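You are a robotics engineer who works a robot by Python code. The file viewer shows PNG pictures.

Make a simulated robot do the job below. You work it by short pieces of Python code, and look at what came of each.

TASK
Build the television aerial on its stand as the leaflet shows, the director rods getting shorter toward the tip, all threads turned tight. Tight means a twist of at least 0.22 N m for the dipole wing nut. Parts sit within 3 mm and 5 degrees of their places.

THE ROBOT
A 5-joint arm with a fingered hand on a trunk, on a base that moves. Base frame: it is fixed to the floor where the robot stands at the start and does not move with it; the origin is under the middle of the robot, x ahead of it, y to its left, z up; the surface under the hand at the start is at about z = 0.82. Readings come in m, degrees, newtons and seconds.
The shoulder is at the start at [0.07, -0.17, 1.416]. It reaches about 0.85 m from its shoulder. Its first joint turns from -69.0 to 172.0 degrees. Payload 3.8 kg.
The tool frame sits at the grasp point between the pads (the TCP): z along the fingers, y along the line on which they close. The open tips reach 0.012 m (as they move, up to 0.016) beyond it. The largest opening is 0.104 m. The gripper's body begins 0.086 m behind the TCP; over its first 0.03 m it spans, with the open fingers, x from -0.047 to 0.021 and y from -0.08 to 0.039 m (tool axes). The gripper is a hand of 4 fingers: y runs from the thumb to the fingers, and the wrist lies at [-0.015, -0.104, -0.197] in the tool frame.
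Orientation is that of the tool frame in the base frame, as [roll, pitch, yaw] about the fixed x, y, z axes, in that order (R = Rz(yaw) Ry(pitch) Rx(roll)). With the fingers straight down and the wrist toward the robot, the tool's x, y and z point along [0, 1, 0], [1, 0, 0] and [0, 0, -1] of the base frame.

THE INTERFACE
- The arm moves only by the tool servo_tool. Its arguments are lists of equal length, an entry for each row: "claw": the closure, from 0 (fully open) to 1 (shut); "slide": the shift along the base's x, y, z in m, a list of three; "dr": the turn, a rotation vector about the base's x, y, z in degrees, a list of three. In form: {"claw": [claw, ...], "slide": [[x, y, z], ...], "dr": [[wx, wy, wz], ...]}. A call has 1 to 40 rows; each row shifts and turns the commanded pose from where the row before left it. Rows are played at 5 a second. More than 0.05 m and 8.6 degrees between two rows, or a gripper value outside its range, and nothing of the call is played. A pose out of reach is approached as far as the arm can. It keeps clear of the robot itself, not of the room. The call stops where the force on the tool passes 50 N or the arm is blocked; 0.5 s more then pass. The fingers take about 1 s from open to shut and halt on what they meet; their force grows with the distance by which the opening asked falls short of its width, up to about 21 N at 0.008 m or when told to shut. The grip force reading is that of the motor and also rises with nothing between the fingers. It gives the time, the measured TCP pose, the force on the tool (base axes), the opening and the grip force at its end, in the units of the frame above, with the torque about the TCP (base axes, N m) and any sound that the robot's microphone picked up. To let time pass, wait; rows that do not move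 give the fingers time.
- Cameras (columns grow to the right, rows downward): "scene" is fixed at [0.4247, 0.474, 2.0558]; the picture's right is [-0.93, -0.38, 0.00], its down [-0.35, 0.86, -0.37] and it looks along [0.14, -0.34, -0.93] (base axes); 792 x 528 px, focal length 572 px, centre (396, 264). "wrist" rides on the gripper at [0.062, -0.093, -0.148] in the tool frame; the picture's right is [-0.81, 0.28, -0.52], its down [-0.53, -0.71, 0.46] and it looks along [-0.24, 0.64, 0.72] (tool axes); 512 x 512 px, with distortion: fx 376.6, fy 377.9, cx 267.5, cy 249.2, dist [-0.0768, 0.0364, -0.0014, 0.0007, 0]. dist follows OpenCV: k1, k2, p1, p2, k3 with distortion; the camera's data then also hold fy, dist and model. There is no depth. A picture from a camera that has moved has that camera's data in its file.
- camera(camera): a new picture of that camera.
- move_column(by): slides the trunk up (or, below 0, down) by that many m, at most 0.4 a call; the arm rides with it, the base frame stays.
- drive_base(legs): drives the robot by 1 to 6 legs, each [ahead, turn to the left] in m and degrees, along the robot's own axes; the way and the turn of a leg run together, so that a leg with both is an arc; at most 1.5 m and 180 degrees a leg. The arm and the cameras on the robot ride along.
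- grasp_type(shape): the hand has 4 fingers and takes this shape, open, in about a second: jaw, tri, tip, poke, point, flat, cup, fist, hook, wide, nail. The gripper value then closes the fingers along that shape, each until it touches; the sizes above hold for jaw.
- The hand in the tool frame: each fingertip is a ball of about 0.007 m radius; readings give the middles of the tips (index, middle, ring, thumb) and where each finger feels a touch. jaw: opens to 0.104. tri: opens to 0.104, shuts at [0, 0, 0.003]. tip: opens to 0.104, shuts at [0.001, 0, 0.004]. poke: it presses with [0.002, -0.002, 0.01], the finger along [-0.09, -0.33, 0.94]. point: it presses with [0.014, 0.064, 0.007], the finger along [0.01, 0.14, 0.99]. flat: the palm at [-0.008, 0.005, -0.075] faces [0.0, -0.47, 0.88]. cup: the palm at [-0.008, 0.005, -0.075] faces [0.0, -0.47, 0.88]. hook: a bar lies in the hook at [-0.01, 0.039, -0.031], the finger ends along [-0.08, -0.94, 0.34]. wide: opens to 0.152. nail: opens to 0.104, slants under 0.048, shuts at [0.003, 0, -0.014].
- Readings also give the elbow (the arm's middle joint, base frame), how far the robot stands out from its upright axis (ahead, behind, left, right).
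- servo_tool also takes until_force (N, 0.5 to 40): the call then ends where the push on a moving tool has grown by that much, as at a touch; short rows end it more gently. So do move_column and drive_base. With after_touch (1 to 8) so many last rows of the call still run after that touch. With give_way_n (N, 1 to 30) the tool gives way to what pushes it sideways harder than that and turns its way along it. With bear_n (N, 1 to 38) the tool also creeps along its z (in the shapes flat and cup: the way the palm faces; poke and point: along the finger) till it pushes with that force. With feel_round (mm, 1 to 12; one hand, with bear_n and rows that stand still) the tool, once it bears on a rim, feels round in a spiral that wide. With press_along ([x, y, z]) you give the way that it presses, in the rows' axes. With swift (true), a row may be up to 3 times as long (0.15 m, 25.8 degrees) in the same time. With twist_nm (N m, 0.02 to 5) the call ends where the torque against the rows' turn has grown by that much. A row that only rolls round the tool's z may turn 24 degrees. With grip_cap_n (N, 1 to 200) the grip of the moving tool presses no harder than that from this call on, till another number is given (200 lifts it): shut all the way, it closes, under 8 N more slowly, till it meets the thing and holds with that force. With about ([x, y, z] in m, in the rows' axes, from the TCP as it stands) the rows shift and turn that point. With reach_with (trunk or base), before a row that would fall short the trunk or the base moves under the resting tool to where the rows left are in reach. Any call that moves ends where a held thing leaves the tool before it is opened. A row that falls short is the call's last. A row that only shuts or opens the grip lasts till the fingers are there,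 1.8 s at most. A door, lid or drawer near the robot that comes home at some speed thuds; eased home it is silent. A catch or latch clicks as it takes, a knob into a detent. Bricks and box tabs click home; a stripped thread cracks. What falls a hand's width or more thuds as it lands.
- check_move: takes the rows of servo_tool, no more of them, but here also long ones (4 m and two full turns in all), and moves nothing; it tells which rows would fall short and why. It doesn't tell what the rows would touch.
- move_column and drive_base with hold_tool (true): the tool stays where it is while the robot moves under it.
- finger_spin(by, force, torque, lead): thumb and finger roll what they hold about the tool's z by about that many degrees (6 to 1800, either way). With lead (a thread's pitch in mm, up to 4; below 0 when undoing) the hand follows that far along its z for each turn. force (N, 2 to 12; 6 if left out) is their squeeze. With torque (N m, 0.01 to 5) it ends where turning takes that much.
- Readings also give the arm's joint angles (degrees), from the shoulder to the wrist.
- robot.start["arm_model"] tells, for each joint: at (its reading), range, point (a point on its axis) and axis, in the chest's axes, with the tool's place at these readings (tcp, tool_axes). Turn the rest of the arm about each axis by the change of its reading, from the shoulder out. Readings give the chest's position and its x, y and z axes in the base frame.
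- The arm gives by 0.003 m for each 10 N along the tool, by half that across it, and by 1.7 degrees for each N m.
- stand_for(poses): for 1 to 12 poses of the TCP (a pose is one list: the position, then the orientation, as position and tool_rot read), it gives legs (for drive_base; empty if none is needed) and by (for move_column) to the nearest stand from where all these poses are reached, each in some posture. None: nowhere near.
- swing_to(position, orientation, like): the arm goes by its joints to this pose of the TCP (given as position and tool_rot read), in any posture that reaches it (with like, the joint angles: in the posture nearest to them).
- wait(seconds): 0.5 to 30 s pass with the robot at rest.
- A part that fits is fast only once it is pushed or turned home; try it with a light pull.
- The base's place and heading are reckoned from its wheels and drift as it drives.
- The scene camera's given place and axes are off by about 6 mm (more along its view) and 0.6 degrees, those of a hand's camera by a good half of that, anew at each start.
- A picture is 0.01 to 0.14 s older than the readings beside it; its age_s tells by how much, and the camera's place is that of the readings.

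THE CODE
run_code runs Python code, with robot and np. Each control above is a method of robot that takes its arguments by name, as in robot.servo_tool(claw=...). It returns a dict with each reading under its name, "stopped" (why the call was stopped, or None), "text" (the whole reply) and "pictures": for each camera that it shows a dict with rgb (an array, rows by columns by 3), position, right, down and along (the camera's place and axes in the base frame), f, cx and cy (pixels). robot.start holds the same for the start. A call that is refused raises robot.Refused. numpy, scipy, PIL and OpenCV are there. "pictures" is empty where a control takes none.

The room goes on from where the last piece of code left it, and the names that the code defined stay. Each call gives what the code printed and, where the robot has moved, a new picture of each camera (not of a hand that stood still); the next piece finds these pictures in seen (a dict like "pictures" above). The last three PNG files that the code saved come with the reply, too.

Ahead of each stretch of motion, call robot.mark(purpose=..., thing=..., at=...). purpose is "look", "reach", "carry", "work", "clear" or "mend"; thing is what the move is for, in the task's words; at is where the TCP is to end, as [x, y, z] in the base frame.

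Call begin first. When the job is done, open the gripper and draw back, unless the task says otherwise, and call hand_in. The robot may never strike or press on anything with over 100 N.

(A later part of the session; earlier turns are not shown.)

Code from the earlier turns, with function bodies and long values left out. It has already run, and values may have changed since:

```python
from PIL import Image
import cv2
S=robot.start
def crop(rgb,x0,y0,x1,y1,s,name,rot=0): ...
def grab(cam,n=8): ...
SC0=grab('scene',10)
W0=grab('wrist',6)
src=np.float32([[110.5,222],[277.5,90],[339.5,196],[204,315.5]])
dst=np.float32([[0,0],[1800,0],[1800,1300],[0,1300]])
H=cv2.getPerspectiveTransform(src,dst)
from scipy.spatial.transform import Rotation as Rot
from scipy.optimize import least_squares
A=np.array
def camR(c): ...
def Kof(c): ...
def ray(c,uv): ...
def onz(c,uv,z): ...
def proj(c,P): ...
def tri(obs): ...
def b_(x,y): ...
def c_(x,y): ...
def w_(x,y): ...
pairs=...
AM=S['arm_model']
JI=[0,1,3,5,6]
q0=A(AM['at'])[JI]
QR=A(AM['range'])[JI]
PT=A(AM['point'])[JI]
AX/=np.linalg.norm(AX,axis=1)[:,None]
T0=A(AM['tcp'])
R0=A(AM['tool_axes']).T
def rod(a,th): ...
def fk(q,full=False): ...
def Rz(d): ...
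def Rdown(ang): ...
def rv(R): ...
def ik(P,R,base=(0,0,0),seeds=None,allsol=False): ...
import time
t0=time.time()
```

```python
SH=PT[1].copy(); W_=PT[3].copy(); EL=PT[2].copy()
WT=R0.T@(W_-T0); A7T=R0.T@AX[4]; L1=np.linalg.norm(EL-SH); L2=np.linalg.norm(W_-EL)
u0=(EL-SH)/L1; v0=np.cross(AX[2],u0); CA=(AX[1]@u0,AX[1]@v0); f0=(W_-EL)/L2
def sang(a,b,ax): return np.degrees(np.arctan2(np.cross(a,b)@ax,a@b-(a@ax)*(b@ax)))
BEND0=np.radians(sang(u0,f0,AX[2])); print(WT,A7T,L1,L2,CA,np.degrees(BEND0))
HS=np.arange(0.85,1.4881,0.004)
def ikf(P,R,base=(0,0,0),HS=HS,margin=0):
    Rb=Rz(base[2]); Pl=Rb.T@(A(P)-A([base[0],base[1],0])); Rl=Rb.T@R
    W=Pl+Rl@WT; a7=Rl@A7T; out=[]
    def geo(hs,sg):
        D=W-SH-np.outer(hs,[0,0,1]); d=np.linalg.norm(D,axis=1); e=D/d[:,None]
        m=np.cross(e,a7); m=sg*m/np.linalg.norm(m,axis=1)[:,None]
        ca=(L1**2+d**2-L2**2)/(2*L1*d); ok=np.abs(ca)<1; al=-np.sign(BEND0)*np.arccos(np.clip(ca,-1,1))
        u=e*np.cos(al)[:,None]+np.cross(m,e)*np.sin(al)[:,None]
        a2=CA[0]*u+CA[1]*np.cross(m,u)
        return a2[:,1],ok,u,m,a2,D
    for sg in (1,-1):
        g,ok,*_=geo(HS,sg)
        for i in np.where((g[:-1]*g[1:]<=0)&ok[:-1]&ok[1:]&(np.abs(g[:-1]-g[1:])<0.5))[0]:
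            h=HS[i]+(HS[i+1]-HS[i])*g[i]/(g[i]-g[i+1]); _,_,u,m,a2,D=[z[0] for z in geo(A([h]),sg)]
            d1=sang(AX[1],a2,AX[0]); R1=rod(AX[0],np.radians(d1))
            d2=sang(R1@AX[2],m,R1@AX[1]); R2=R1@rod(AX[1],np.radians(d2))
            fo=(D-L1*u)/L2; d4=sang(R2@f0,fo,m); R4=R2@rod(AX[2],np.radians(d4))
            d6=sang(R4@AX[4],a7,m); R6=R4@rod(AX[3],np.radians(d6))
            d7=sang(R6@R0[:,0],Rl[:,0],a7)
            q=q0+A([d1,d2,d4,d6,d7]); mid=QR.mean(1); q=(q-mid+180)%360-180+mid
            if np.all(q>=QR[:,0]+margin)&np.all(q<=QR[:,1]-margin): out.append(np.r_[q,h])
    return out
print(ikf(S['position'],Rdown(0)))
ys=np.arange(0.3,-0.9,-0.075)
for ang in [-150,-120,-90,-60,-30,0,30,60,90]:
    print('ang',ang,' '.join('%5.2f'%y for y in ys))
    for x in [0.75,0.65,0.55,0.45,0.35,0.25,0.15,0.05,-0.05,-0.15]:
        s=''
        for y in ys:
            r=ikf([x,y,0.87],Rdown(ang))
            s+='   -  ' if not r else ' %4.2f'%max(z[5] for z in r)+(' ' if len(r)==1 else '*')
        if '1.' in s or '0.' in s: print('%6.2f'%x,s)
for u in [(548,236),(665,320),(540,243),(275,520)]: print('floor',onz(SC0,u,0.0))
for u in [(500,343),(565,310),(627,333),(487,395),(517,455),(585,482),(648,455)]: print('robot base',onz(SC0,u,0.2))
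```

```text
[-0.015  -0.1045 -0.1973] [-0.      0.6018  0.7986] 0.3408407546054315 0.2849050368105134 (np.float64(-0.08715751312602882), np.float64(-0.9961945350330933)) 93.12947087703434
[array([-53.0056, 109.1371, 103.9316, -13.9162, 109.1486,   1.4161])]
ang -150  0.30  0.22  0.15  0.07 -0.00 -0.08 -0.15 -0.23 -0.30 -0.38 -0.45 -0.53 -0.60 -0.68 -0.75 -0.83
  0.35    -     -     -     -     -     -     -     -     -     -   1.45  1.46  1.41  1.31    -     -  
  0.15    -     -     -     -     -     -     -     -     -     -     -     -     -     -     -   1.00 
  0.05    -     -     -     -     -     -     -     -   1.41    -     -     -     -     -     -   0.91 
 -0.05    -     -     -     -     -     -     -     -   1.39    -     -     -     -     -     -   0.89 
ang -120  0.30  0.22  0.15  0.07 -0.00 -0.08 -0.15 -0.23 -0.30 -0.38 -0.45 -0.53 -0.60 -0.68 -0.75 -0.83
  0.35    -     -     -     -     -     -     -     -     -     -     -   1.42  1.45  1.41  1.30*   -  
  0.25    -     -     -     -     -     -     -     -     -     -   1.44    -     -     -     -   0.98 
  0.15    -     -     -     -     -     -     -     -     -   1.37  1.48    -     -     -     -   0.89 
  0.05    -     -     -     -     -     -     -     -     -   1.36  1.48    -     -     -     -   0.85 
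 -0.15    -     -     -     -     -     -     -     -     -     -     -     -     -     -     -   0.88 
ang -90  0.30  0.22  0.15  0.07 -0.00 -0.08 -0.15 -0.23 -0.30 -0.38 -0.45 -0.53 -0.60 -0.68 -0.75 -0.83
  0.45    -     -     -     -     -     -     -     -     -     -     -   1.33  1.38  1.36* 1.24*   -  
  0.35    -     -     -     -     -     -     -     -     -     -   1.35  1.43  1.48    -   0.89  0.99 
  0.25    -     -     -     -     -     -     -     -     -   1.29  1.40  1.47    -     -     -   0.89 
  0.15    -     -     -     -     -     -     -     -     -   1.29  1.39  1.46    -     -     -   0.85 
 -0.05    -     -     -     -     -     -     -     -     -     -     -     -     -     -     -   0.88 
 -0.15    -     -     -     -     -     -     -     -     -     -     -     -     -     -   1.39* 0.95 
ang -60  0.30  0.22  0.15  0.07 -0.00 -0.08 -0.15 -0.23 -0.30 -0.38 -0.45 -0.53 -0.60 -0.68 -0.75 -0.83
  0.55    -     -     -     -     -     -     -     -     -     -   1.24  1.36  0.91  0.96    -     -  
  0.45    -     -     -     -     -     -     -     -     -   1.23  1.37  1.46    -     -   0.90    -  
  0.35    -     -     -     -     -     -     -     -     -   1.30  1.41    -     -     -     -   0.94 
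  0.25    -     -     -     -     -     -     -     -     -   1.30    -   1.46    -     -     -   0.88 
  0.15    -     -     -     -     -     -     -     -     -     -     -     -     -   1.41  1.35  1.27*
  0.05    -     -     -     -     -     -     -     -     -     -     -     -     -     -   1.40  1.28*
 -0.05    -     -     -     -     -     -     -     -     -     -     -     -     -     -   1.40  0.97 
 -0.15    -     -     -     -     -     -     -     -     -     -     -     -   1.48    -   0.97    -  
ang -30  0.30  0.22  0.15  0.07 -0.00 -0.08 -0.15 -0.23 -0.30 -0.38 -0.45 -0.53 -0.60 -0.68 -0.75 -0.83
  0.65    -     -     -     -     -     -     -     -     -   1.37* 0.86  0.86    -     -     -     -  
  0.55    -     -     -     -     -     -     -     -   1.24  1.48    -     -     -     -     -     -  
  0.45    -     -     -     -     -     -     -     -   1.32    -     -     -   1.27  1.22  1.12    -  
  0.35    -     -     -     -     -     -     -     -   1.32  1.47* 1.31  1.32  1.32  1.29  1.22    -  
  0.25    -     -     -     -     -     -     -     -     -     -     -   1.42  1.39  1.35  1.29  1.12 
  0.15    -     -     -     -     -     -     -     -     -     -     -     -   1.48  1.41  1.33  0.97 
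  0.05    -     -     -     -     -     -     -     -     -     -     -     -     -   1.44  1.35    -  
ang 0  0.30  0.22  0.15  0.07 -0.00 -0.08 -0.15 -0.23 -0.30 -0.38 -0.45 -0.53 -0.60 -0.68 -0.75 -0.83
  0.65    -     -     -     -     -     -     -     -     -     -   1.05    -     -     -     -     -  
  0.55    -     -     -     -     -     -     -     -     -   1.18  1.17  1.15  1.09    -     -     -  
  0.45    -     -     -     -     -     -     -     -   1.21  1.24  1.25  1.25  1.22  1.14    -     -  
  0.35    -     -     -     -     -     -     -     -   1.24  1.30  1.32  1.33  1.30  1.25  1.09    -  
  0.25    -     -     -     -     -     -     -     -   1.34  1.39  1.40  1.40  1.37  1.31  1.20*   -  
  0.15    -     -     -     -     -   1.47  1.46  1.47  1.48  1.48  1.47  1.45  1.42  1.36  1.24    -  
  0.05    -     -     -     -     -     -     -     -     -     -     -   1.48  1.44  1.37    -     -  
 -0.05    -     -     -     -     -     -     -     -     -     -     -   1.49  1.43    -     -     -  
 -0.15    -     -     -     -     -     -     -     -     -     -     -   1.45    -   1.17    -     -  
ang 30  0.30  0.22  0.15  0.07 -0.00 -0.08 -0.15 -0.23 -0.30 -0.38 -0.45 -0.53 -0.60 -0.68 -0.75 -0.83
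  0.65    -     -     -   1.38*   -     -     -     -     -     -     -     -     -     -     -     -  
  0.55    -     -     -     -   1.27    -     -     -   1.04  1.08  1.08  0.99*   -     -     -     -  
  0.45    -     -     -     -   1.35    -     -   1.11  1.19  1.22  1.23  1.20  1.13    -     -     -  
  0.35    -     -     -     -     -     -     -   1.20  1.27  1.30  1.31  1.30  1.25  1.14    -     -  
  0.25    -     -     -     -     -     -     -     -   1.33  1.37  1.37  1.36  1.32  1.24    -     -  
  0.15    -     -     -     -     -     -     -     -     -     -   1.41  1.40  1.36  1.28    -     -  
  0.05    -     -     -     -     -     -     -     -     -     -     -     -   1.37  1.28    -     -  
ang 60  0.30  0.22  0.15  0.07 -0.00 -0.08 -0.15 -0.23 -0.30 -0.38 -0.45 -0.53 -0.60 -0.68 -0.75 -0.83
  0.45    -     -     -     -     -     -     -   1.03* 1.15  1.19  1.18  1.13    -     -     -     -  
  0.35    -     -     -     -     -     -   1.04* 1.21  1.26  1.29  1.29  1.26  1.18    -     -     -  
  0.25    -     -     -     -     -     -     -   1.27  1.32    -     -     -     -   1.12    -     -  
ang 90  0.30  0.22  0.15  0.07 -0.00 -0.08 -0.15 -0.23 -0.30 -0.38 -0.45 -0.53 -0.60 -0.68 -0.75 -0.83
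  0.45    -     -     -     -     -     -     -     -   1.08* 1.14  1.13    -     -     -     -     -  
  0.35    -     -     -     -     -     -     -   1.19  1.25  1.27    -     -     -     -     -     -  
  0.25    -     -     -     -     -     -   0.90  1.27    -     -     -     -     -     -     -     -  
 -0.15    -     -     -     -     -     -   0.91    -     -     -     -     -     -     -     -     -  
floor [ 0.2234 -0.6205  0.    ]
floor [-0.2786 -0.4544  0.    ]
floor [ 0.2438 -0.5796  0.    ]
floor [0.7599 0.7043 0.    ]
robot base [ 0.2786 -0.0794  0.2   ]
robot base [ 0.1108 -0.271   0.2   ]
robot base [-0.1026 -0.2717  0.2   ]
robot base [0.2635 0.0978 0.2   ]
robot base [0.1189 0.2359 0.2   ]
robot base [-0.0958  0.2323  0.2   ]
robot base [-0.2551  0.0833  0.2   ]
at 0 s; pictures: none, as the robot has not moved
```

```python
def chk(sl,dr=None):
    dr=dr or [[0,0,0]]*len(sl)
    try: r=robot.check_move(claw=[0]*len(sl),slide=sl,dr=dr); print(sl[0],len(sl),dr[0],'->',r['text'][:600]); return r
    except robot.Refused as e: print('refused',e)
r=chk([[0,0,-0.02]]*10); print(r.keys())
chk([[0.02,0,0]]*12); chk([[0,0.02,0]]*12); chk([[0,-0.02,0]]*10); chk([[0,0,0.02]]*10)
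chk([[0,0,0]]*12,[[0,0,5]]*12); chk([[0,0,0]]*12,[[0,0,-5]]*12)
def rpy(R): return Rot.from_matrix(R).as_euler('xyz',degrees=True)
for P,a in [([0.535,-0.475,0.85],-110),([0.535,-0.475,0.85],70),([0.885,0.505,0.95],68)]:
    print(robot.stand_for(poses=[list(P)+list(rpy(Rdown(a)))])['text'])
N_=A([np.cos(np.radians(-19.5)),np.sin(np.radians(-19.5)),0]); T_=A([-N_[1],N_[0],0])
def nt(P): return A([P@N_,P@T_,P[2]])
for z in [1.1,1.2,1.3,1.4]: print(z,nt(onz(SC0,(0,200),z)),nt(onz(SC0,(290,0),z)))
print('wall',nt(onz(SC0,(0,355),0.82)),nt(onz(SC0,(440,5),0.82)))
print('leaflet',nt(onz(SC0,(204,315.5),0.82)),nt(onz(SC0,(339.5,196),0.82)))
for z in [1.0,1.05,1.1]: print(nt(onz(SC0,(110.5,222),z)),nt(onz(SC0,(277.5,90),z)))
print('box',[nt(onz(SC0,u,0.87)) for u in [(314,246),(348,208),(385,235),(352,273)]])
for z in [1.05,1.1,1.15]: print('post top',nt(onz(SC0,c_(130,860),z)))
for z in [0.9,0.92,0.94,0.96]: print('post foot',nt(onz(SC0,c_(350,900),z)), 'mid', nt(onz(SC0,c_(773,516),z)))
print('mast foot',nt(onz(SC0,c_(862,552),0.83)))
```

```text
[0, 0, -0.02] 10 [0, 0, 0] -> would fall short: row 1, 2, 3, 4, 5, 6, 7, 8, 9, 10 (row 1: the arm can't take that pose from this posture; short by 0.019 m and 0.0 degrees; the last pose is in reach with the trunk moved by -0.2 m; with reach_with the robot looks for a place from which the rows are in reach)
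fingertips at the last pose, as now bent (base frame): [[0.498, -0.431, 0.825], [0.499, -0.448, 0.824], [0.499, -0.465, 0.828], [0.381, -0.437, 0.826]]
dict_keys(['stopped', 'text', 'would fall short', 'fingertips at the last pose, as now bent (base frame)', 'pictures'])
[0.02, 0, 0] 12 [0, 0, 0] -> would fall short: row 1, 2, 3, 4, 5, 6, 7, 8, 9, 10, 11, 12 (row 1: the arm can't take that pose from this posture; short by 0.018 m and 0.0 degrees; no clear posture reaches the last pose from here; with reach_with the robot looks for a place from which the rows are in reach)
fingertips at the last pose, as now bent (base frame): [[0.738, -0.431, 1.025], [0.739, -0.448, 1.024], [0.739, -0.465, 1.028], [0.621, -0.437, 1.026]]
[0, 0.02, 0] 12 [0, 0, 0] -> would fall short: row 1, 2, 3, 4, 5, 6, 7, 8, 9, 10, 11, 12 (row 1: the arm can't take that pose from this posture; short by 0.009 m and 0.0 degrees; no clear posture reaches the last pose from here; it does with the tool turned by [0.0, -30.0, 0.0] degrees about the base axes; with reach_with the robot looks for a place from which the rows are in reach)
fingertips at the last pose, as now bent (base frame): [[0.498, -0.191, 1.025], [0.499, -0.208, 1.024], [0.499, -0.225, 1.028], [0.381, -0.197, 1.026]]
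[0, -0.02, 0] 10 [0, 0, 0] -> would fall short: row 2, 6, 8, 9, 10 (row 2: the arm can't take that pose from this posture; short by 0.02 m and 0.0 degrees; no clear posture reaches the last pose from here; with reach_with the robot looks for a place from which the rows are in reach)
fingertips at the last pose, as now bent (base frame): [[0.498, -0.631, 1.025], [0.499, -0.648, 1.024], [0.499, -0.665, 1.028], [0.381, -0.637, 1.026]]
[0, 0, 0.02] 10 [0, 0, 0] -> would fall short: row 1, 2, 3, 4, 5, 6, 7, 8, 9, 10 (row 1: the arm can't take that pose from this posture; short by 0.02 m and 0.0 degrees; no clear posture reaches the last pose from here; with reach_with the robot looks for a place from which the rows are in reach)
fingertips at the last pose, as now bent (base frame): [[0.498, -0.431, 1.225], [0.499, -0.448, 1.224], [0.499, -0.465, 1.228], [0.381, -0.437, 1.226]]
[0, 0, 0] 12 [0, 0, 5] -> would fall short: row 4, 6, 8 (row 4: the arm can't take that pose from this posture; short by 0.002 m and 5.0 degrees; no clear posture reaches the last pose from here; with reach_with the robot looks for a place from which the rows are in reach)
fingertips at the last pose, as now bent (base frame): [[0.464, -0.384, 1.025], [0.479, -0.392, 1.024], [0.494, -0.4, 1.028], [0.411, -0.488, 1.026]]
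[0, 0, 0] 12 [0, 0, -5] -> would fall short: row 4, 11, 12 (row 4: the arm can't take that pose from this posture; short by 0.002 m and 5.0 degrees; no clear posture reaches the last pose from here; it does with the tool turned by [-4.0, -14.0, 0.0] degrees about the base axes; with reach_with the robot looks for a place from which the rows are in reach)
fingertips at the last pose, as now bent (base frame): [[0.475, -0.485, 1.025], [0.46, -0.494, 1.024], [0.446, -0.502, 1.028], [0.411, -0.386, 1.026]]
legs: [[0.0, 63.4], [0.1677, 0.0], [0.0, -63.4]]
by: -0.3
legs: [[0.0, -63.4], [0.1677, 0.0], [0.0, 63.4]]
by: -0.3
legs: [[0.0, 70.0], [0.8779, 0.0], [0.0, -55.0]]
by: -0.2
1.1 [1.1383 0.7036 1.1   ] [ 1.0863 -0.0078  1.1   ]
1.2 [1.0445 0.6916 1.2   ] [0.998  0.0546 1.2   ]
1.3 [0.9508 0.6796 1.3   ] [0.9097 0.117  1.3   ]
1.4 [0.857  0.6675 1.4   ] [0.8213 0.1794 1.4   ]
wall [1.0737 0.9575 0.82  ] [ 1.0024 -0.4525  0.82  ]
leaflet [0.8085 0.601  0.82  ] [0.7912 0.1796 0.82  ]
[1.0197 0.5944 1.    ] [1.0035 0.1368 1.    ]
[0.9828 0.5942 1.05  ] [0.9674 0.1582 1.05  ]
[0.946  0.5939 1.1   ] [0.9314 0.1796 1.1   ]
box [array([0.7236, 0.3267, 0.87  ]), array([0.7325, 0.2057, 0.87  ]), array([0.6221, 0.1997, 0.87  ]), array([0.6147, 0.3171, 0.87  ])]
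post top [0.6855 0.8568 1.05  ]
post top [0.6635 0.8434 1.1   ]
post top [0.6415 0.8301 1.15  ]
post foot [0.6759 0.8493 0.9   ] mid [0.6656 0.6393 0.9   ]
post foot [0.6684 0.8448 0.92  ] mid [0.6583 0.6384 0.92  ]
post foot [0.6609 0.8402 0.94  ] mid [0.6509 0.6375 0.94  ]
post foot [0.6534 0.8357 0.96  ] mid [0.6436 0.6367 0.96  ]
mast foot [0.651  0.6274 0.83  ]
at 0 s; pictures: scene, wrist
```

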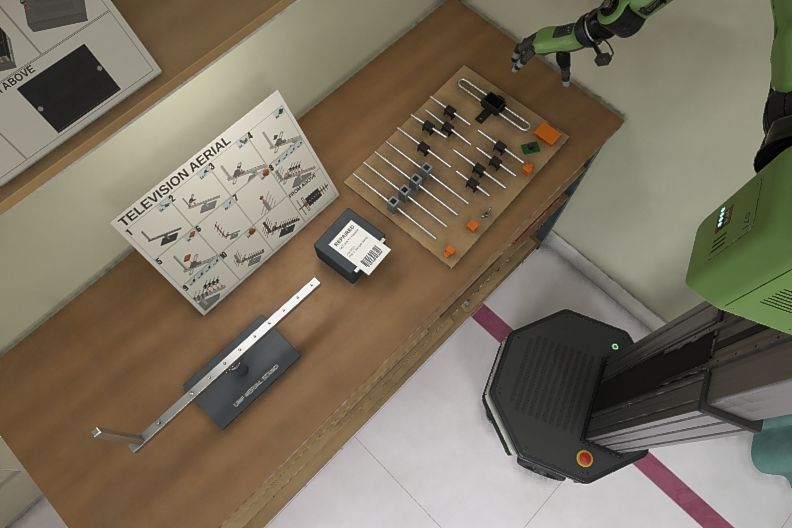

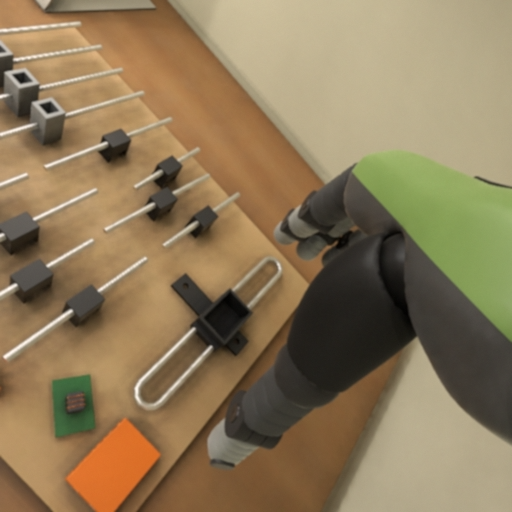

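```python
P0=A(S['position'])
def chk2(sl,dr=None):
    dr=dr or [[0,0,0]]*len(sl)
    r=robot.check_move(claw=[0]*len(sl),slide=sl,dr=dr); 
    P=P0.copy(); R=Rdown(0); hs=[]
    for s,d in zip(sl,dr):
        P=P+s; R=Rot.from_rotvec(d,degrees=True).as_matrix()@R; o=ikf(P,R,HS=np.arange(0.85,1.7,0.004)); hs.append(round(min([z[5]-1.416 for z in o],key=abs),3) if o else None)
    print(sl[0],len(sl),dr[0],'->',r['would fall short'][:230],'\n    need',[float(h) if h is not None else None for h in hs])
chk2([[0,0,-0.001]]*20);chk2([[0,0,-0.003]]*20);chk2([[0,0,-0.005]]*20);chk2([[0,0,-0.01]]*10);chk2([[0,0,0.003]]*20)
chk2([[0,-0.02,0]]*10);chk2([[0,-0.005,0]]*40);chk2([[0.003,0,0]]*20)
chk2([[0,0,0]]*12,[[0,0,5]]*12);chk2([[0,0,0]]*12,[[0,0,-5]]*12);chk2([[0,0,0]]*30,[[0,0,-2]]*30)
chk2([[0.02,0,-0.015]]*8)
```

```text
[0, 0, -0.001] 20 [0, 0, 0] -> row 4, 8, 17 (row 4: the arm can't take that pose from this posture; short by 0.003 m and 0.0 degrees; no clear posture reaches the last pose from here; with reach_with the robot looks for a place from which the rows are in reach) 
    need [-0.001, -0.002, -0.003, -0.004, -0.005, -0.006, -0.007, -0.008, -0.009, -0.01, -0.011, -0.012, -0.013, -0.014, -0.015, -0.016, -0.017, -0.018, -0.019, -0.02]
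[0, 0, -0.003] 20 [0, 0, 0] -> row 2, 4, 6, 8, 10, 12, 14, 16, 18, 20 (row 2: the arm can't take that pose from this posture; short by 0.005 m and 0.0 degrees; no clear posture reaches the last pose from here; with reach_with the robot looks for a place from wh 
    need [-0.003, -0.006, -0.009, -0.012, -0.015, -0.018, -0.021, -0.024, -0.027, -0.03, -0.033, -0.036, -0.039, -0.042, -0.045, -0.048, -0.051, -0.054, -0.057, -0.06]
[0, 0, -0.005] 20 [0, 0, 0] -> row 1, 2, 3, 4, 5, 6, 7, 8, 9, 10, 11, 12, 13, 14, 15, 16, 17, 18, 19, 20 (row 1: the arm can't take that pose from this posture; short by 0.004 m and 0.0 degrees; the last pose is in reach with the trunk moved by -0.1 m; with rea 
    need [-0.005, -0.01, -0.015, -0.02, -0.025, -0.03, -0.035, -0.04, -0.045, -0.05, -0.055, -0.06, -0.065, -0.07, -0.075, -0.08, -0.085, -0.09, -0.095, -0.1]
[0, 0, -0.01] 10 [0, 0, 0] -> row 1, 2, 3, 4, 5, 6, 7, 8, 9, 10 (row 1: the arm can't take that pose from this posture; short by 0.009 m and 0.0 degrees; the last pose is in reach with the trunk moved by -0.1 m; with reach_with the robot looks for a place from 
    need [-0.01, -0.02, -0.03, -0.04, -0.05, -0.06, -0.07, -0.08, -0.09, -0.1]
[0, 0, 0.003] 20 [0, 0, 0] -> row 2, 4, 6, 8, 10, 12, 14, 16, 18, 20 (row 2: the arm can't take that pose from this posture; short by 0.005 m and 0.0 degrees; no clear posture reaches the last pose from here; with reach_with the robot looks for a place from wh 
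    need [0.003, 0.006, 0.009, 0.012, 0.015, 0.018, 0.021, 0.024, 0.027, 0.03, 0.033, 0.036, 0.039, 0.042, 0.045, 0.048, 0.051, 0.054, 0.057, 0.06]
[0, -0.02, 0] 10 [0, 0, 0] -> row 2, 6, 8, 9, 10 (row 2: the arm can't take that pose from this posture; short by 0.02 m and 0.0 degrees; no clear posture reaches the last pose from here; with reach_with the robot looks for a place from which the rows are in r 
    need [0.003, 0.004, 0.003, 0.001, -0.004, -0.01, -0.018, -0.029, -0.043, -0.06]
[0, -0.005, 0] 40 [0, 0, 0] -> row 7, 20, 24, 27, 29, 32, 34, 36, 38 (row 7: the arm can't take that pose from this posture; short by 0.005 m and 0.0 degrees; no clear posture reaches the last pose from here; with reach_with the robot looks for a place from whi 
    need [0.001, 0.002, 0.002, 0.003, 0.003, 0.003, 0.003, 0.004, 0.004, 0.003, 0.003, 0.003, 0.002, 0.002, 0.001, 0.001, -0.0, -0.001, -0.002, -0.004, -0.005, -0.006, -0.008, -0.01, -0.012, -0.014, -0.016, -0.018, -0.021, -0.023, -0.026, -0.029, -0.032, -0.035, -0.039, -0.043, -0.047, -0.051, -0.055, -0.06]
[0.003, 0, 0] 20 [0, 0, 0] -> row 2, 4, 6, 8, 10, 12, 14, 17, 19 (row 2: the arm can't take that pose from this posture; short by 0.004 m and 0.0 degrees; no clear posture reaches the last pose from here; with reach_with the robot looks for a place from which  
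    need [-0.002, -0.004, -0.006, -0.008, -0.01, -0.012, -0.014, -0.016, -0.018, -0.02, -0.023, -0.025, -0.027, -0.029, -0.031, -0.033, -0.035, -0.037, -0.04, -0.042]
[0, 0, 0] 12 [0, 0, 5] -> row 4, 6, 8 (row 4: the arm can't take that pose from this posture; short by 0.002 m and 5.0 degrees; no clear posture reaches the last pose from here; with reach_with the robot looks for a place from which the rows are in reach) 
    need [-0.002, -0.004, -0.007, -0.01, -0.014, -0.019, -0.025, -0.031, -0.038, -0.045, -0.053, -0.061]
[0, 0, 0] 12 [0, 0, -5] -> row 4, 11, 12 (row 4: the arm can't take that pose from this posture; short by 0.002 m and 5.0 degrees; no clear posture reaches the last pose from here; it does with the tool turned by [-4.0, -14.0, 0.0] degrees about the base ax 
    need [0.002, 0.005, 0.009, 0.016, 0.027, None, None, 0.249, 0.198, 0.16, 0.129, 0.101]
Traceback (most recent call last):
  File "code7", line 12, in <module>
    chk2([[0,0,0]]*12,[[0,0,5]]*12);chk2([[0,0,0]]*12,[[0,0,-5]]*12);chk2([[0,0,0]]*30,[[0,0,-2]]*30)
                                                                     ~~~~^^^^^^^^^^^^^^^^^^^^^^^^^^^^
  File "code7", line 9, in chk2
    print(sl[0],len(sl),dr[0],'->',r['would fall short'][:230],'\n    need',[float(h) if h is not None else None for h in hs])
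                                   ~^^^^^^^^^^^^^^^^^^^^
KeyError: 'would fall short'
at 0 s; pictures: scene, wrist
```

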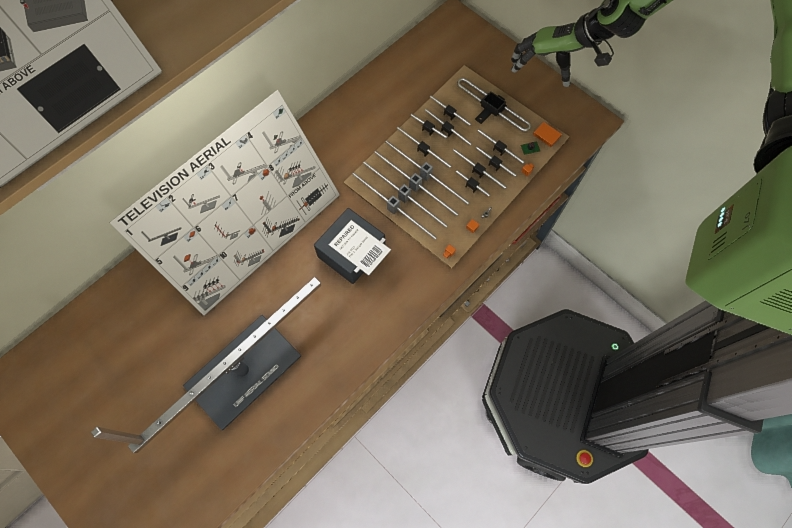

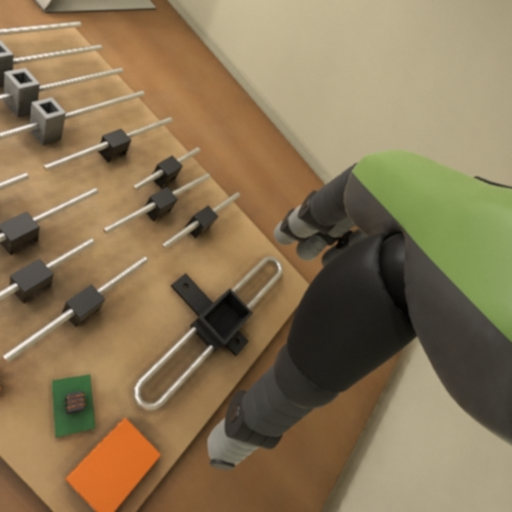

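```python
crop(SC0['rgb'],420,100,700,380,4,'a.png')
crop(SC0['rgb'],230,280,680,528,3,'b.png')
for z in [0.1,0.15,0.2,0.25,0.3]:
    pts=A([onz(SC0,u,z) for u in [(500,343),(565,310),(627,333),(487,395),(517,455),(585,482),(648,455)]])
    print(z,pts[:,:2].round(3).tolist())
for u in [(625,121),(560,195),(500,262),(400,374),(265,527)]: print('edge',nt(onz(SC0,u,0.82)))
for u in [(540,243),(470,318),(400,395),(275,520)]: print('floor',nt(onz(SC0,u,0.0)),nt(onz(SC0,u,0.2)),nt(onz(SC0,u,0.5)))
```

```text
0.1 [[0.271, -0.109], [0.094, -0.311], [-0.131, -0.312], [0.255, 0.078], [0.102, 0.223], [-0.124, 0.219], [-0.292, 0.062]]
0.15 [[0.275, -0.094], [0.102, -0.291], [-0.117, -0.292], [0.259, 0.088], [0.111, 0.229], [-0.11, 0.226], [-0.273, 0.073]]
0.2 [[0.279, -0.079], [0.111, -0.271], [-0.103, -0.272], [0.264, 0.098], [0.119, 0.236], [-0.096, 0.232], [-0.255, 0.083]]
0.25 [[0.283, -0.065], [0.119, -0.251], [-0.088, -0.252], [0.268, 0.108], [0.127, 0.242], [-0.082, 0.239], [-0.237, 0.094]]
0.3 [[0.286, -0.05], [0.128, -0.231], [-0.074, -0.232], [0.272, 0.118], [0.135, 0.249], [-0.068, 0.245], [-0.218, 0.104]]
edge [ 0.3921 -0.4692  0.82  ]
edge [ 0.3908 -0.1808  0.82  ]
edge [0.3918 0.0564 0.82  ]
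edge [0.3927 0.4065 0.82  ]
edge [0.3914 0.8082 0.82  ]
floor [ 0.4233 -0.4649  0.    ] [ 0.4057 -0.3624  0.2   ] [ 0.3792 -0.2087  0.5   ]
floor [ 0.4362 -0.0442  0.    ] [0.4173 0.0173 0.2   ] [0.389  0.1097 0.5   ]
floor [0.4433 0.3414 0.    ] [0.4237 0.3655 0.2   ] [0.3944 0.4015 0.5   ]
floor [0.4812 0.9176 0.    ] [0.458  0.8856 0.2   ] [0.4231 0.8376 0.5   ]
at 0 s; pictures: a.png, b.png
```

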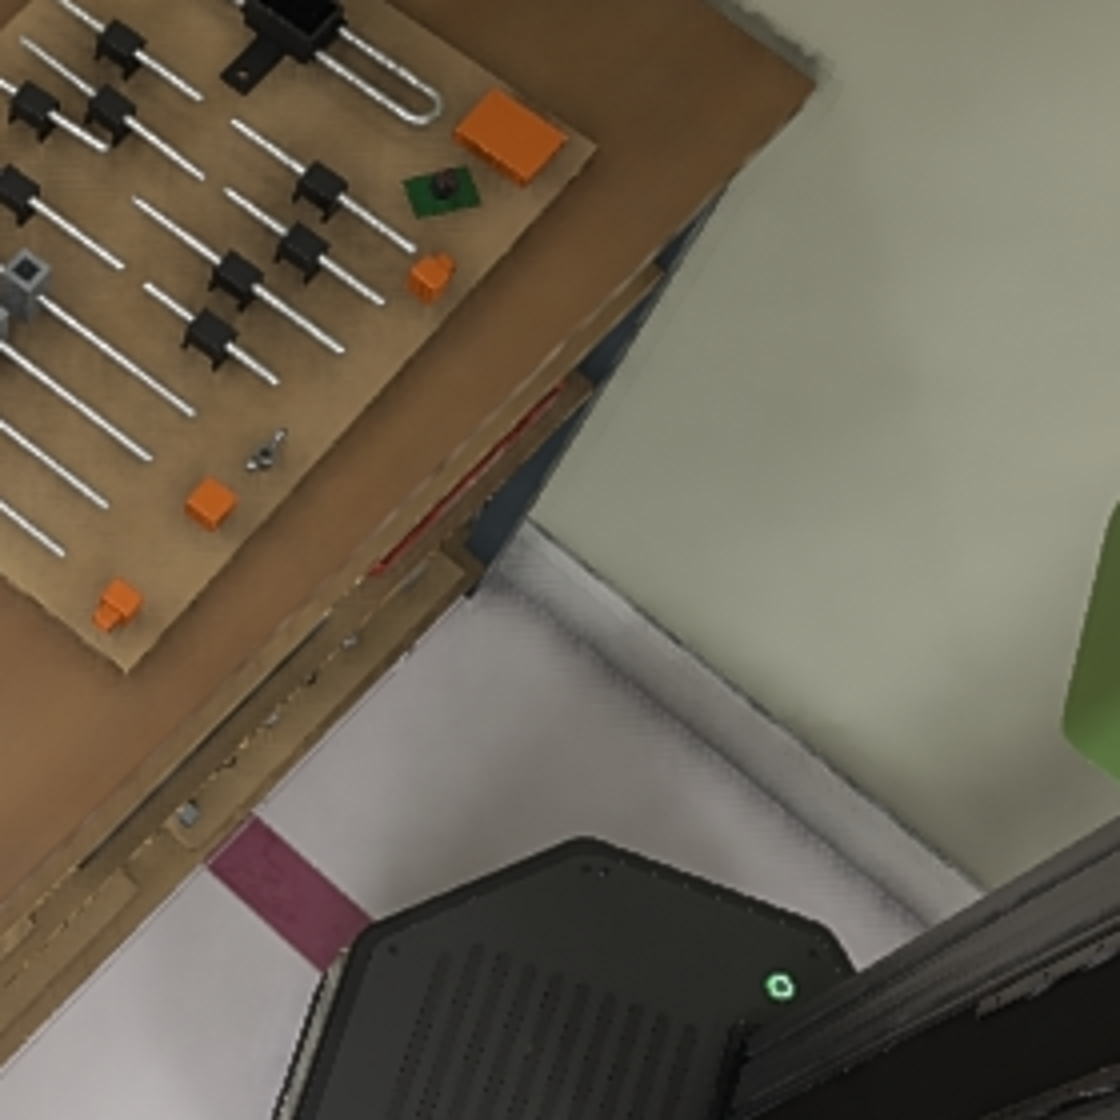

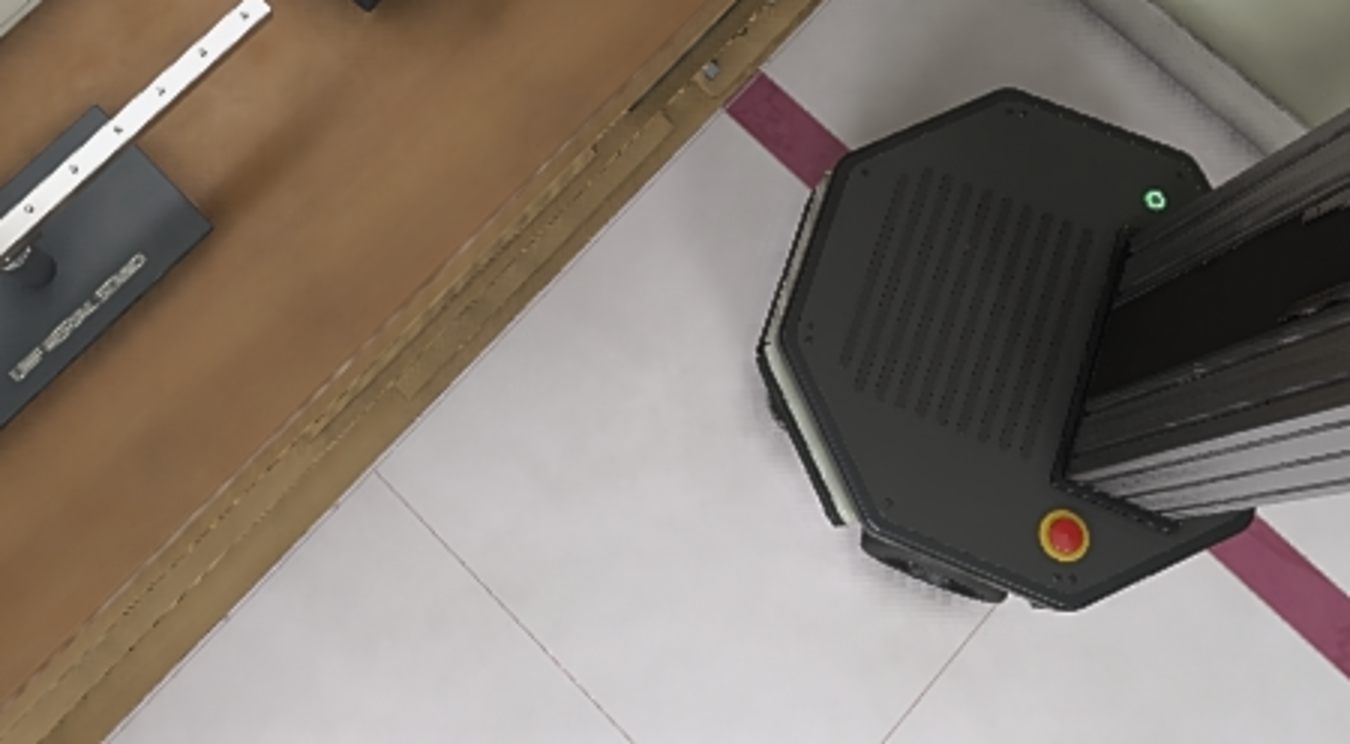

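```python
def W3(n,t,z): return N_*n+T_*t+A([0,0,z])
HN=-19.5
parts={'dipole':(b_(793,232),0.858),'lid':(b_(1063,395),0.84),'pcb':(b_(978,465),0.828),'nut':(b_(758,793),0.83),'cap':(b_(688,853),0.84),'plugA':(b_(965,568),0.84),'plugB':(b_(577,972),0.84),
'r1':(b_(458,561),0.866),'r2':(b_(403,616),0.866),'r3':(b_(347,671),0.866),'r4':(b_(291,727),0.866)}
rods={'f1':((312,364),(579,559)),'f2':((381,299),(558,410)),'f3':((452,274),(680,447)),'f4':((476,208),(677,348)),'n1':((714,377),(945,540)),'n2':((707,463),(904,603)),'n3':((592,473),(854,664)),'n4':((606,581),(772,703)),
'R1':((251,432),(668,742)),'R2':((199,484),(614,799)),'R3':((142,537),(559,857)),'R4':((91,592),(505,917))}
for k,(u,z) in parts.items(): print(k,nt(onz(SC0,u,z)))
for k,(a,b) in rods.items():
    a=onz(SC0,b_(*a),0.845); b=onz(SC0,b_(*b),0.845); d=a-b
    print(k,nt((a+b)/2),'len %.4f ang %.1f'%(np.linalg.norm(d),np.degrees(np.arctan2(d[1],d[0]))))
def scan(n,t,z,yaw,nb,tb,tilt=0,hs=range(-60,131,10)):
    out=''
    R=Rdown(yaw); R=rod(T_,np.radians(-tilt))@R
    for h in hs:
        b=W3(nb,tb,0); o=ikf(W3(n,t,z),R,(b[0],b[1],h),margin=2)
        o=[x for x in o if x[5]>1.0]
        for x in o: out+='\n    hd %d %s'%(h,np.round(x,2).tolist())
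    print('target',n,t,'yaw',yaw,'base',nb,tb,'tilt',tilt,out)
scan(0.663,-0.269,0.85,70,0.04,-0.11); scan(0.663,-0.269,0.85,-110,0.04,-0.11); scan(0.663,-0.269,0.85,-110,0.04,0.0); scan(0.663,-0.269,0.85,-20,0.04,0.0)
scan(0.663,-0.269,0.85,-110,0.04,0.0,20)
scan(0.66,0.755,0.96,68,0.04,0.4); scan(0.66,0.755,0.96,68,0.04,0.4,20)
```

```text
dipole [ 0.6719 -0.2651  0.858 ]
lid [ 0.5153 -0.2898  0.84  ]
pcb [ 0.5252 -0.2362  0.828 ]
nut [ 0.493 -0.017  0.83 ]
cap [0.4959 0.0346 0.84  ]
plugA [ 0.4917 -0.1763  0.84  ]
plugB [0.496  0.1162 0.84  ]
r1 [ 0.6705 -0.001   0.866 ]
r2 [0.6704 0.0394 0.866 ]
r3 [0.6707 0.0795 0.866 ]
r4 [0.6705 0.1193 0.866 ]
f1 [ 0.7211 -0.0506  0.845 ] len 0.1729 ang -18.8
f2 [ 0.7525 -0.1066  0.845 ] len 0.1104 ang -15.0
f3 [ 0.7144 -0.1363  0.845 ] len 0.1523 ang -20.8
f4 [ 0.7422 -0.1784  0.845 ] len 0.1317 ang -18.7
n1 [ 0.5795 -0.1788  0.845 ] len 0.1440 ang -19.0
n2 [ 0.5617 -0.137   0.845 ] len 0.1214 ang -18.8
n3 [ 0.5799 -0.0943  0.845 ] len 0.1628 ang -19.2
n4 [ 0.5658 -0.0514  0.845 ] len 0.1021 ang -19.0
R1 [ 0.6711 -0.0008  0.845 ] len 0.2648 ang -18.8
R2 [0.6705 0.0392 0.845 ] len 0.2637 ang -19.0
R3 [0.6707 0.08   0.845 ] len 0.2641 ang -18.9
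R4 [0.6689 0.1198 0.845 ] len 0.2625 ang -19.1
target 0.663 -0.269 yaw 70 base 0.04 -0.11 tilt 0 
    hd 10 [-49.33, 119.28, 77.73, 48.98, 70.83, 1.14]
    hd 20 [-56.53, 104.32, 72.39, 46.04, 62.61, 1.23]
    hd 30 [-59.71, 90.71, 64.93, 47.85, 56.95, 1.28]
    hd 40 [-60.68, 78.11, 55.42, 52.5, 52.78, 1.31]
    hd 50 [-59.93, 66.57, 43.16, 59.82, 49.83, 1.33]
    hd 60 [-57.44, 56.42, 26.47, 70.76, 48.2, 1.34]
target 0.663 -0.269 yaw -110 base 0.04 -0.11 tilt 0 
    hd 20 [13.18, 33.76, 69.21, -103.19, 115.93, 1.36]
target 0.663 -0.269 yaw -110 base 0.04 0.0 tilt 0 
    hd 10 [15.94, 37.24, 72.69, -103.28, 104.71, 1.31]
    hd 20 [17.4, 35.48, 32.72, -70.17, 112.97, 1.46]
target 0.663 -0.269 yaw -20 base 0.04 0.0 tilt 0 
    hd -50 [48.79, -18.16, 27.37, -42.29, -19.91, 1.33]
    hd 0 [-63.97, 127.42, 95.71, -20.72, 144.6, 1.24]
    hd 10 [-62.92, 108.43, 93.78, -22.26, 134.13, 1.28]
    hd 20 [-59.35, 88.41, 87.99, -20.74, 122.11, 1.32]
    hd 30 [-51.99, 67.9, 75.07, -14.89, 108.51, 1.38]
    hd 40 [-37.68, 49.29, 46.7, -0.11, 94.32, 1.47]
    hd 60 [160.49, 140.44, 20.63, -42.05, -85.67, 1.46]
    hd 70 [159.54, 141.21, 44.93, -61.14, -77.35, 1.38]
    hd 80 [134.35, 136.9, 76.99, -106.87, -52.56, 1.05]
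    hd 80 [147.5, 140.93, 69.05, -88.98, -62.08, 1.2]
target 0.663 -0.269 yaw -110 base 0.04 0.0 tilt 20 
    hd 10 [1.63, 41.14, 90.64, -95.47, 124.32, 1.3]
    hd 20 [-5.6, 39.64, 67.8, -73.63, 136.66, 1.42]
target 0.66 0.755 yaw 68 base 0.04 0.4 tilt 0 
    hd 50 [-46.52, 125.83, 81.3, 21.98, 112.03, 1.21]
    hd 60 [-51.7, 108.12, 78.25, 16.83, 101.8, 1.31]
    hd 70 [-53.06, 91.91, 71.12, 17.69, 93.52, 1.38]
    hd 80 [-51.98, 77.24, 60.15, 22.5, 86.78, 1.43]
    hd 90 [-48.78, 64.65, 44.44, 31.13, 81.83, 1.47]
    hd 120 [137.68, 125.74, 53.99, -108.25, -85.92, 1.22]
    hd 120 [141.72, 129.98, 44.79, -96.56, -91.23, 1.31]
target 0.66 0.755 yaw 68 base 0.04 0.4 tilt 20 
    hd 50 [-51.07, 127.88, 95.46, -10.42, 101.73, 1.26]
    hd 60 [-52.43, 107.93, 92.78, -13.87, 89.53, 1.33]
    hd 70 [-50.02, 87.28, 85.5, -12.51, 76.32, 1.4]
    hd 80 [-43.26, 66.91, 70.12, -5.4, 62.34, 1.48]
    hd 120 [161.73, 135.11, 49.26, -72.11, -118.24, 1.45]
at 0 s; pictures: none, as the robot has not moved
```

```python
def marg(x): return np.min(np.r_[x[:5]-QR[:,0],QR[:,1]-x[:5]])
def sens(P,R,b,x):
    s=0
    for d in [(0.012,0),(-0.012,0),(0,0.012),(0,-0.012)]:
        o=ikf(P+A([d[0],d[1],0]),R,b)
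        if not o: return 9,9
        y=min(o,key=lambda z:np.abs(z[:5]-x[:5]).max()); s=np.maximum(s,[abs(y[5]-x[5])/0.012,np.abs(y[:5]-x[:5]).max()])
    return s
def search(n,t,z,yaw,nbs,tbs,hds,tilts=(0,),top=12,key=None):
    res=[]
    for tilt in tilts:
      R=rod(T_,np.radians(-tilt))@Rdown(yaw); P=W3(n,t,z)
      for nb in nbs:
        for tb in tbs:
            for h in hds:
                b=W3(nb,tb,0); b=(b[0],b[1],h)
                for x in ikf(P,R,b,margin=4):
                    if 1.05<x[5]<1.42:
                        s=sens(P,R,b,x); res.append((float(s[1]),tilt,nb,tb,h,round(float(s[0]),2),round(float(marg(x))),np.round(x,2).tolist()))
    res.sort(key=key or (lambda r:r[0]))
    for r in res[:top]: print('dq %.1f'%r[0],r[1:])
    return res
r=search(0.672,-0.265,0.85,-109,[0.0,0.04],[-0.1,-0.05,0,0.05,0.1,0.15],range(-10,50,3),top=16)
print()
r=search(0.672,-0.265,0.85,-109,[0.0,0.04],[-0.1,-0.05,0,0.05,0.1,0.15],range(-10,50,3),tilts=(-10,10))
print()
r=search(0.66,0.755,0.96,158,[0.04],np.arange(0.4,1.2,0.1),range(-60,200,10))
```

```text
dq 3.1 (0, 0.04, 0.15, 11, 1.27, 20, [26.81, 42.11, 22.4, -61.36, 96.25, 1.4])
dq 3.1 (0, 0.0, 0.05, 17, 1.6, 29, [25.82, 40.75, 30.92, -72.71, 102.43, 1.39])
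dq 3.2 (0, 0.0, 0.1, 14, 1.71, 26, [28.65, 42.86, 28.41, -70.53, 97.21, 1.37])
dq 3.3 (0, 0.04, 0.15, 8, 1.54, 32, [24.79, 41.28, 33.51, -69.17, 95.43, 1.38])
dq 3.3 (0, 0.0, 0.05, 14, 2.01, 33, [24.43, 40.45, 42.71, -81.67, 100.91, 1.36])
dq 3.4 (0, 0.0, 0, 20, 1.55, 32, [23.77, 38.95, 33.76, -75.71, 107.0, 1.4])
dq 3.4 (0, 0.04, 0.15, 5, 1.96, 37, [23.9, 41.05, 44.74, -77.93, 93.65, 1.35])
dq 3.5 (0, 0.0, 0, 17, 1.92, 30, [22.36, 38.86, 45.91, -85.04, 105.34, 1.37])
dq 3.5 (0, 0.0, -0.05, 23, 1.53, 35, [22.49, 37.44, 36.57, -79.23, 111.0, 1.41])
dq 3.6 (0, 0.04, 0.1, 8, 1.78, 34, [20.06, 39.23, 49.04, -81.09, 99.11, 1.37])
dq 3.6 (0, 0.04, 0.1, 11, 1.43, 36, [20.93, 39.21, 37.66, -72.17, 101.05, 1.4])
dq 3.6 (0, 0.0, -0.1, 26, 1.55, 32, [21.95, 36.17, 39.18, -83.07, 114.5, 1.41])
dq 3.6 (0, 0.0, -0.05, 20, 1.91, 26, [21.11, 37.53, 49.16, -89.03, 109.17, 1.37])
dq 3.7 (0, 0.04, 0.05, 11, 1.68, 30, [17.2, 37.7, 53.68, -85.26, 103.82, 1.38])
dq 3.8 (0, 0.0, 0.15, 11, 1.94, 25, [32.3, 45.37, 26.69, -69.62, 91.25, 1.34])
dq 3.8 (0, 0.04, 0.05, 8, 2.4, 19, [18.16, 38.5, 65.24, -95.82, 100.5, 1.32])

dq 2.8 (-10, 0.04, 0, 20, 1.45, 25, [26.02, 37.5, 27.2, -78.65, 101.07, 1.42])
dq 3.0 (-10, 0.04, 0.05, 17, 1.5, 24, [27.15, 39.63, 26.34, -77.0, 96.61, 1.4])
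dq 3.2 (-10, 0.04, 0, 17, 1.8, 27, [23.61, 37.06, 40.08, -87.96, 99.99, 1.39])
dq 3.2 (-10, 0.0, -0.05, 26, 1.66, 18, [32.51, 40.6, 20.27, -80.06, 100.93, 1.39])
dq 3.3 (-10, 0.04, 0.1, 14, 1.63, 24, [28.94, 42.07, 25.8, -76.08, 91.62, 1.38])
dq 3.3 (-10, 0.04, -0.05, 20, 1.76, 24, [22.91, 35.27, 41.58, -90.53, 103.96, 1.4])
dq 3.5 (-10, 0.04, 0.05, 14, 1.91, 29, [24.98, 39.11, 38.69, -85.96, 95.54, 1.38])
dq 3.5 (-10, 0.04, -0.1, 23, 1.77, 22, [22.88, 33.73, 42.99, -93.48, 107.51, 1.4])
dq 3.6 (10, 0.0, 0.15, 5, 2.04, 42, [24.16, 42.25, 47.66, -73.12, 98.94, 1.32])
dq 3.7 (10, 0.0, 0.15, 8, 1.6, 35, [24.15, 42.47, 37.38, -64.68, 101.2, 1.36])
dq 3.7 (10, 0.04, 0.15, -1, 2.36, 30, [19.35, 40.42, 66.88, -85.05, 97.85, 1.29])
dq 3.7 (10, 0.0, 0.1, 8, 1.86, 37, [19.74, 41.06, 53.61, -77.62, 104.45, 1.34])
at 0 s; pictures: none, as the robot has not moved
```

```python
def fkw(q,h,base):
    p,R,pts=fk(q,True); Rb=Rz(base[2]); o=A([base[0],base[1],h]); return Rb@p+o,Rb@R,[Rb@x+o for x in pts]
def show(qa,qb,h,base,n=10):
    for s in np.linspace(0,1,n+1):
        q=qa+(qb-qa)*s; p,R,pts=fkw(q,h,base)
        print('%.1f'%s,nt(p).round(3),'tilt %.0f yaw %.0f'%(np.degrees(np.arccos(-R[2,2])),np.degrees(np.arctan2(R[1,1],R[0,1]))),'elbow',nt(pts[2]).round(2),'wrist',nt(pts[3]).round(2))
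for hd in [14,15,16,17,18]: print(hd,ikf(W3(0.672,-0.265,0.85),Rdown(-109),(0,0,hd)))
xg=ikf(W3(0.672,-0.265,0.85),Rdown(-109),(0,0,16))[0]
show(q0,xg[:5],1.416,(0,0,16))
```

```text
14 [array([ 22.6936,  39.5727,  58.4874, -96.1189, 102.3312,   1.3131])]
15 [array([ 22.3178,  39.2173,  54.2006, -92.1281, 103.5361,   1.3345])]
16 [array([ 22.2262,  38.9869,  50.0259, -88.4663, 104.5225,   1.3525])]
17 [array([ 22.3583,  38.8552,  45.9132, -85.0377, 105.3389,   1.368 ])]
18 [array([ 22.6764,  38.8089,  41.8346, -81.7865, 106.0131,   1.3814])]
0.0 [ 0.612 -0.1    1.029] tilt 0 yaw 16 elbow [ 0.43 -0.3   1.46] wrist [ 0.54 -0.17  1.23]
0.1 [ 0.689 -0.144  1.067] tilt 12 yaw 3 elbow [ 0.41 -0.33  1.44] wrist [ 0.56 -0.2   1.24]
0.2 [ 0.744 -0.201  1.101] tilt 22 yaw -11 elbow [ 0.39 -0.35  1.42] wrist [ 0.58 -0.23  1.25]
0.3 [ 0.775 -0.264  1.124] tilt 29 yaw -26 elbow [ 0.37 -0.36  1.39] wrist [ 0.59 -0.25  1.25]
0.4 [ 0.786 -0.324  1.129] tilt 32 yaw -43 elbow [ 0.36 -0.37  1.36] wrist [ 0.6  -0.27  1.24]
0.5 [ 0.781 -0.373  1.114] tilt 33 yaw -60 elbow [ 0.35 -0.36  1.32] wrist [ 0.61 -0.29  1.22]
0.6 [ 0.765 -0.402  1.082] tilt 31 yaw -75 elbow [ 0.35 -0.35  1.28] wrist [ 0.61 -0.29  1.2 ]
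0.7 [ 0.743 -0.406  1.038] tilt 26 yaw -87 elbow [ 0.35 -0.32  1.25] wrist [ 0.62 -0.28  1.17]
0.8 [ 0.719 -0.383  0.99 ] tilt 19 yaw -97 elbow [ 0.36 -0.29  1.22] wrist [ 0.63 -0.25  1.15]
0.9 [ 0.695 -0.335  0.946] tilt 10 yaw -104 elbow [ 0.37 -0.24  1.2 ] wrist [ 0.64 -0.21  1.13]
code11:7: RuntimeWarning: invalid value encountered in arccos
  print('%.1f'%s,nt(p).round(3),'tilt %.0f yaw %.0f'%(np.degrees(np.arccos(-R[2,2])),np.degrees(np.arctan2(R[1,1],R[0,1]))),'elbow',nt(pts[2]).round(2),'wrist',nt(pts[3]).round(2))
1.0 [ 0.672 -0.265  0.914] tilt nan yaw -109 elbow [ 0.38 -0.2   1.18] wrist [ 0.66 -0.16  1.11]
at 0 s; pictures: none, as the robot has not moved
```

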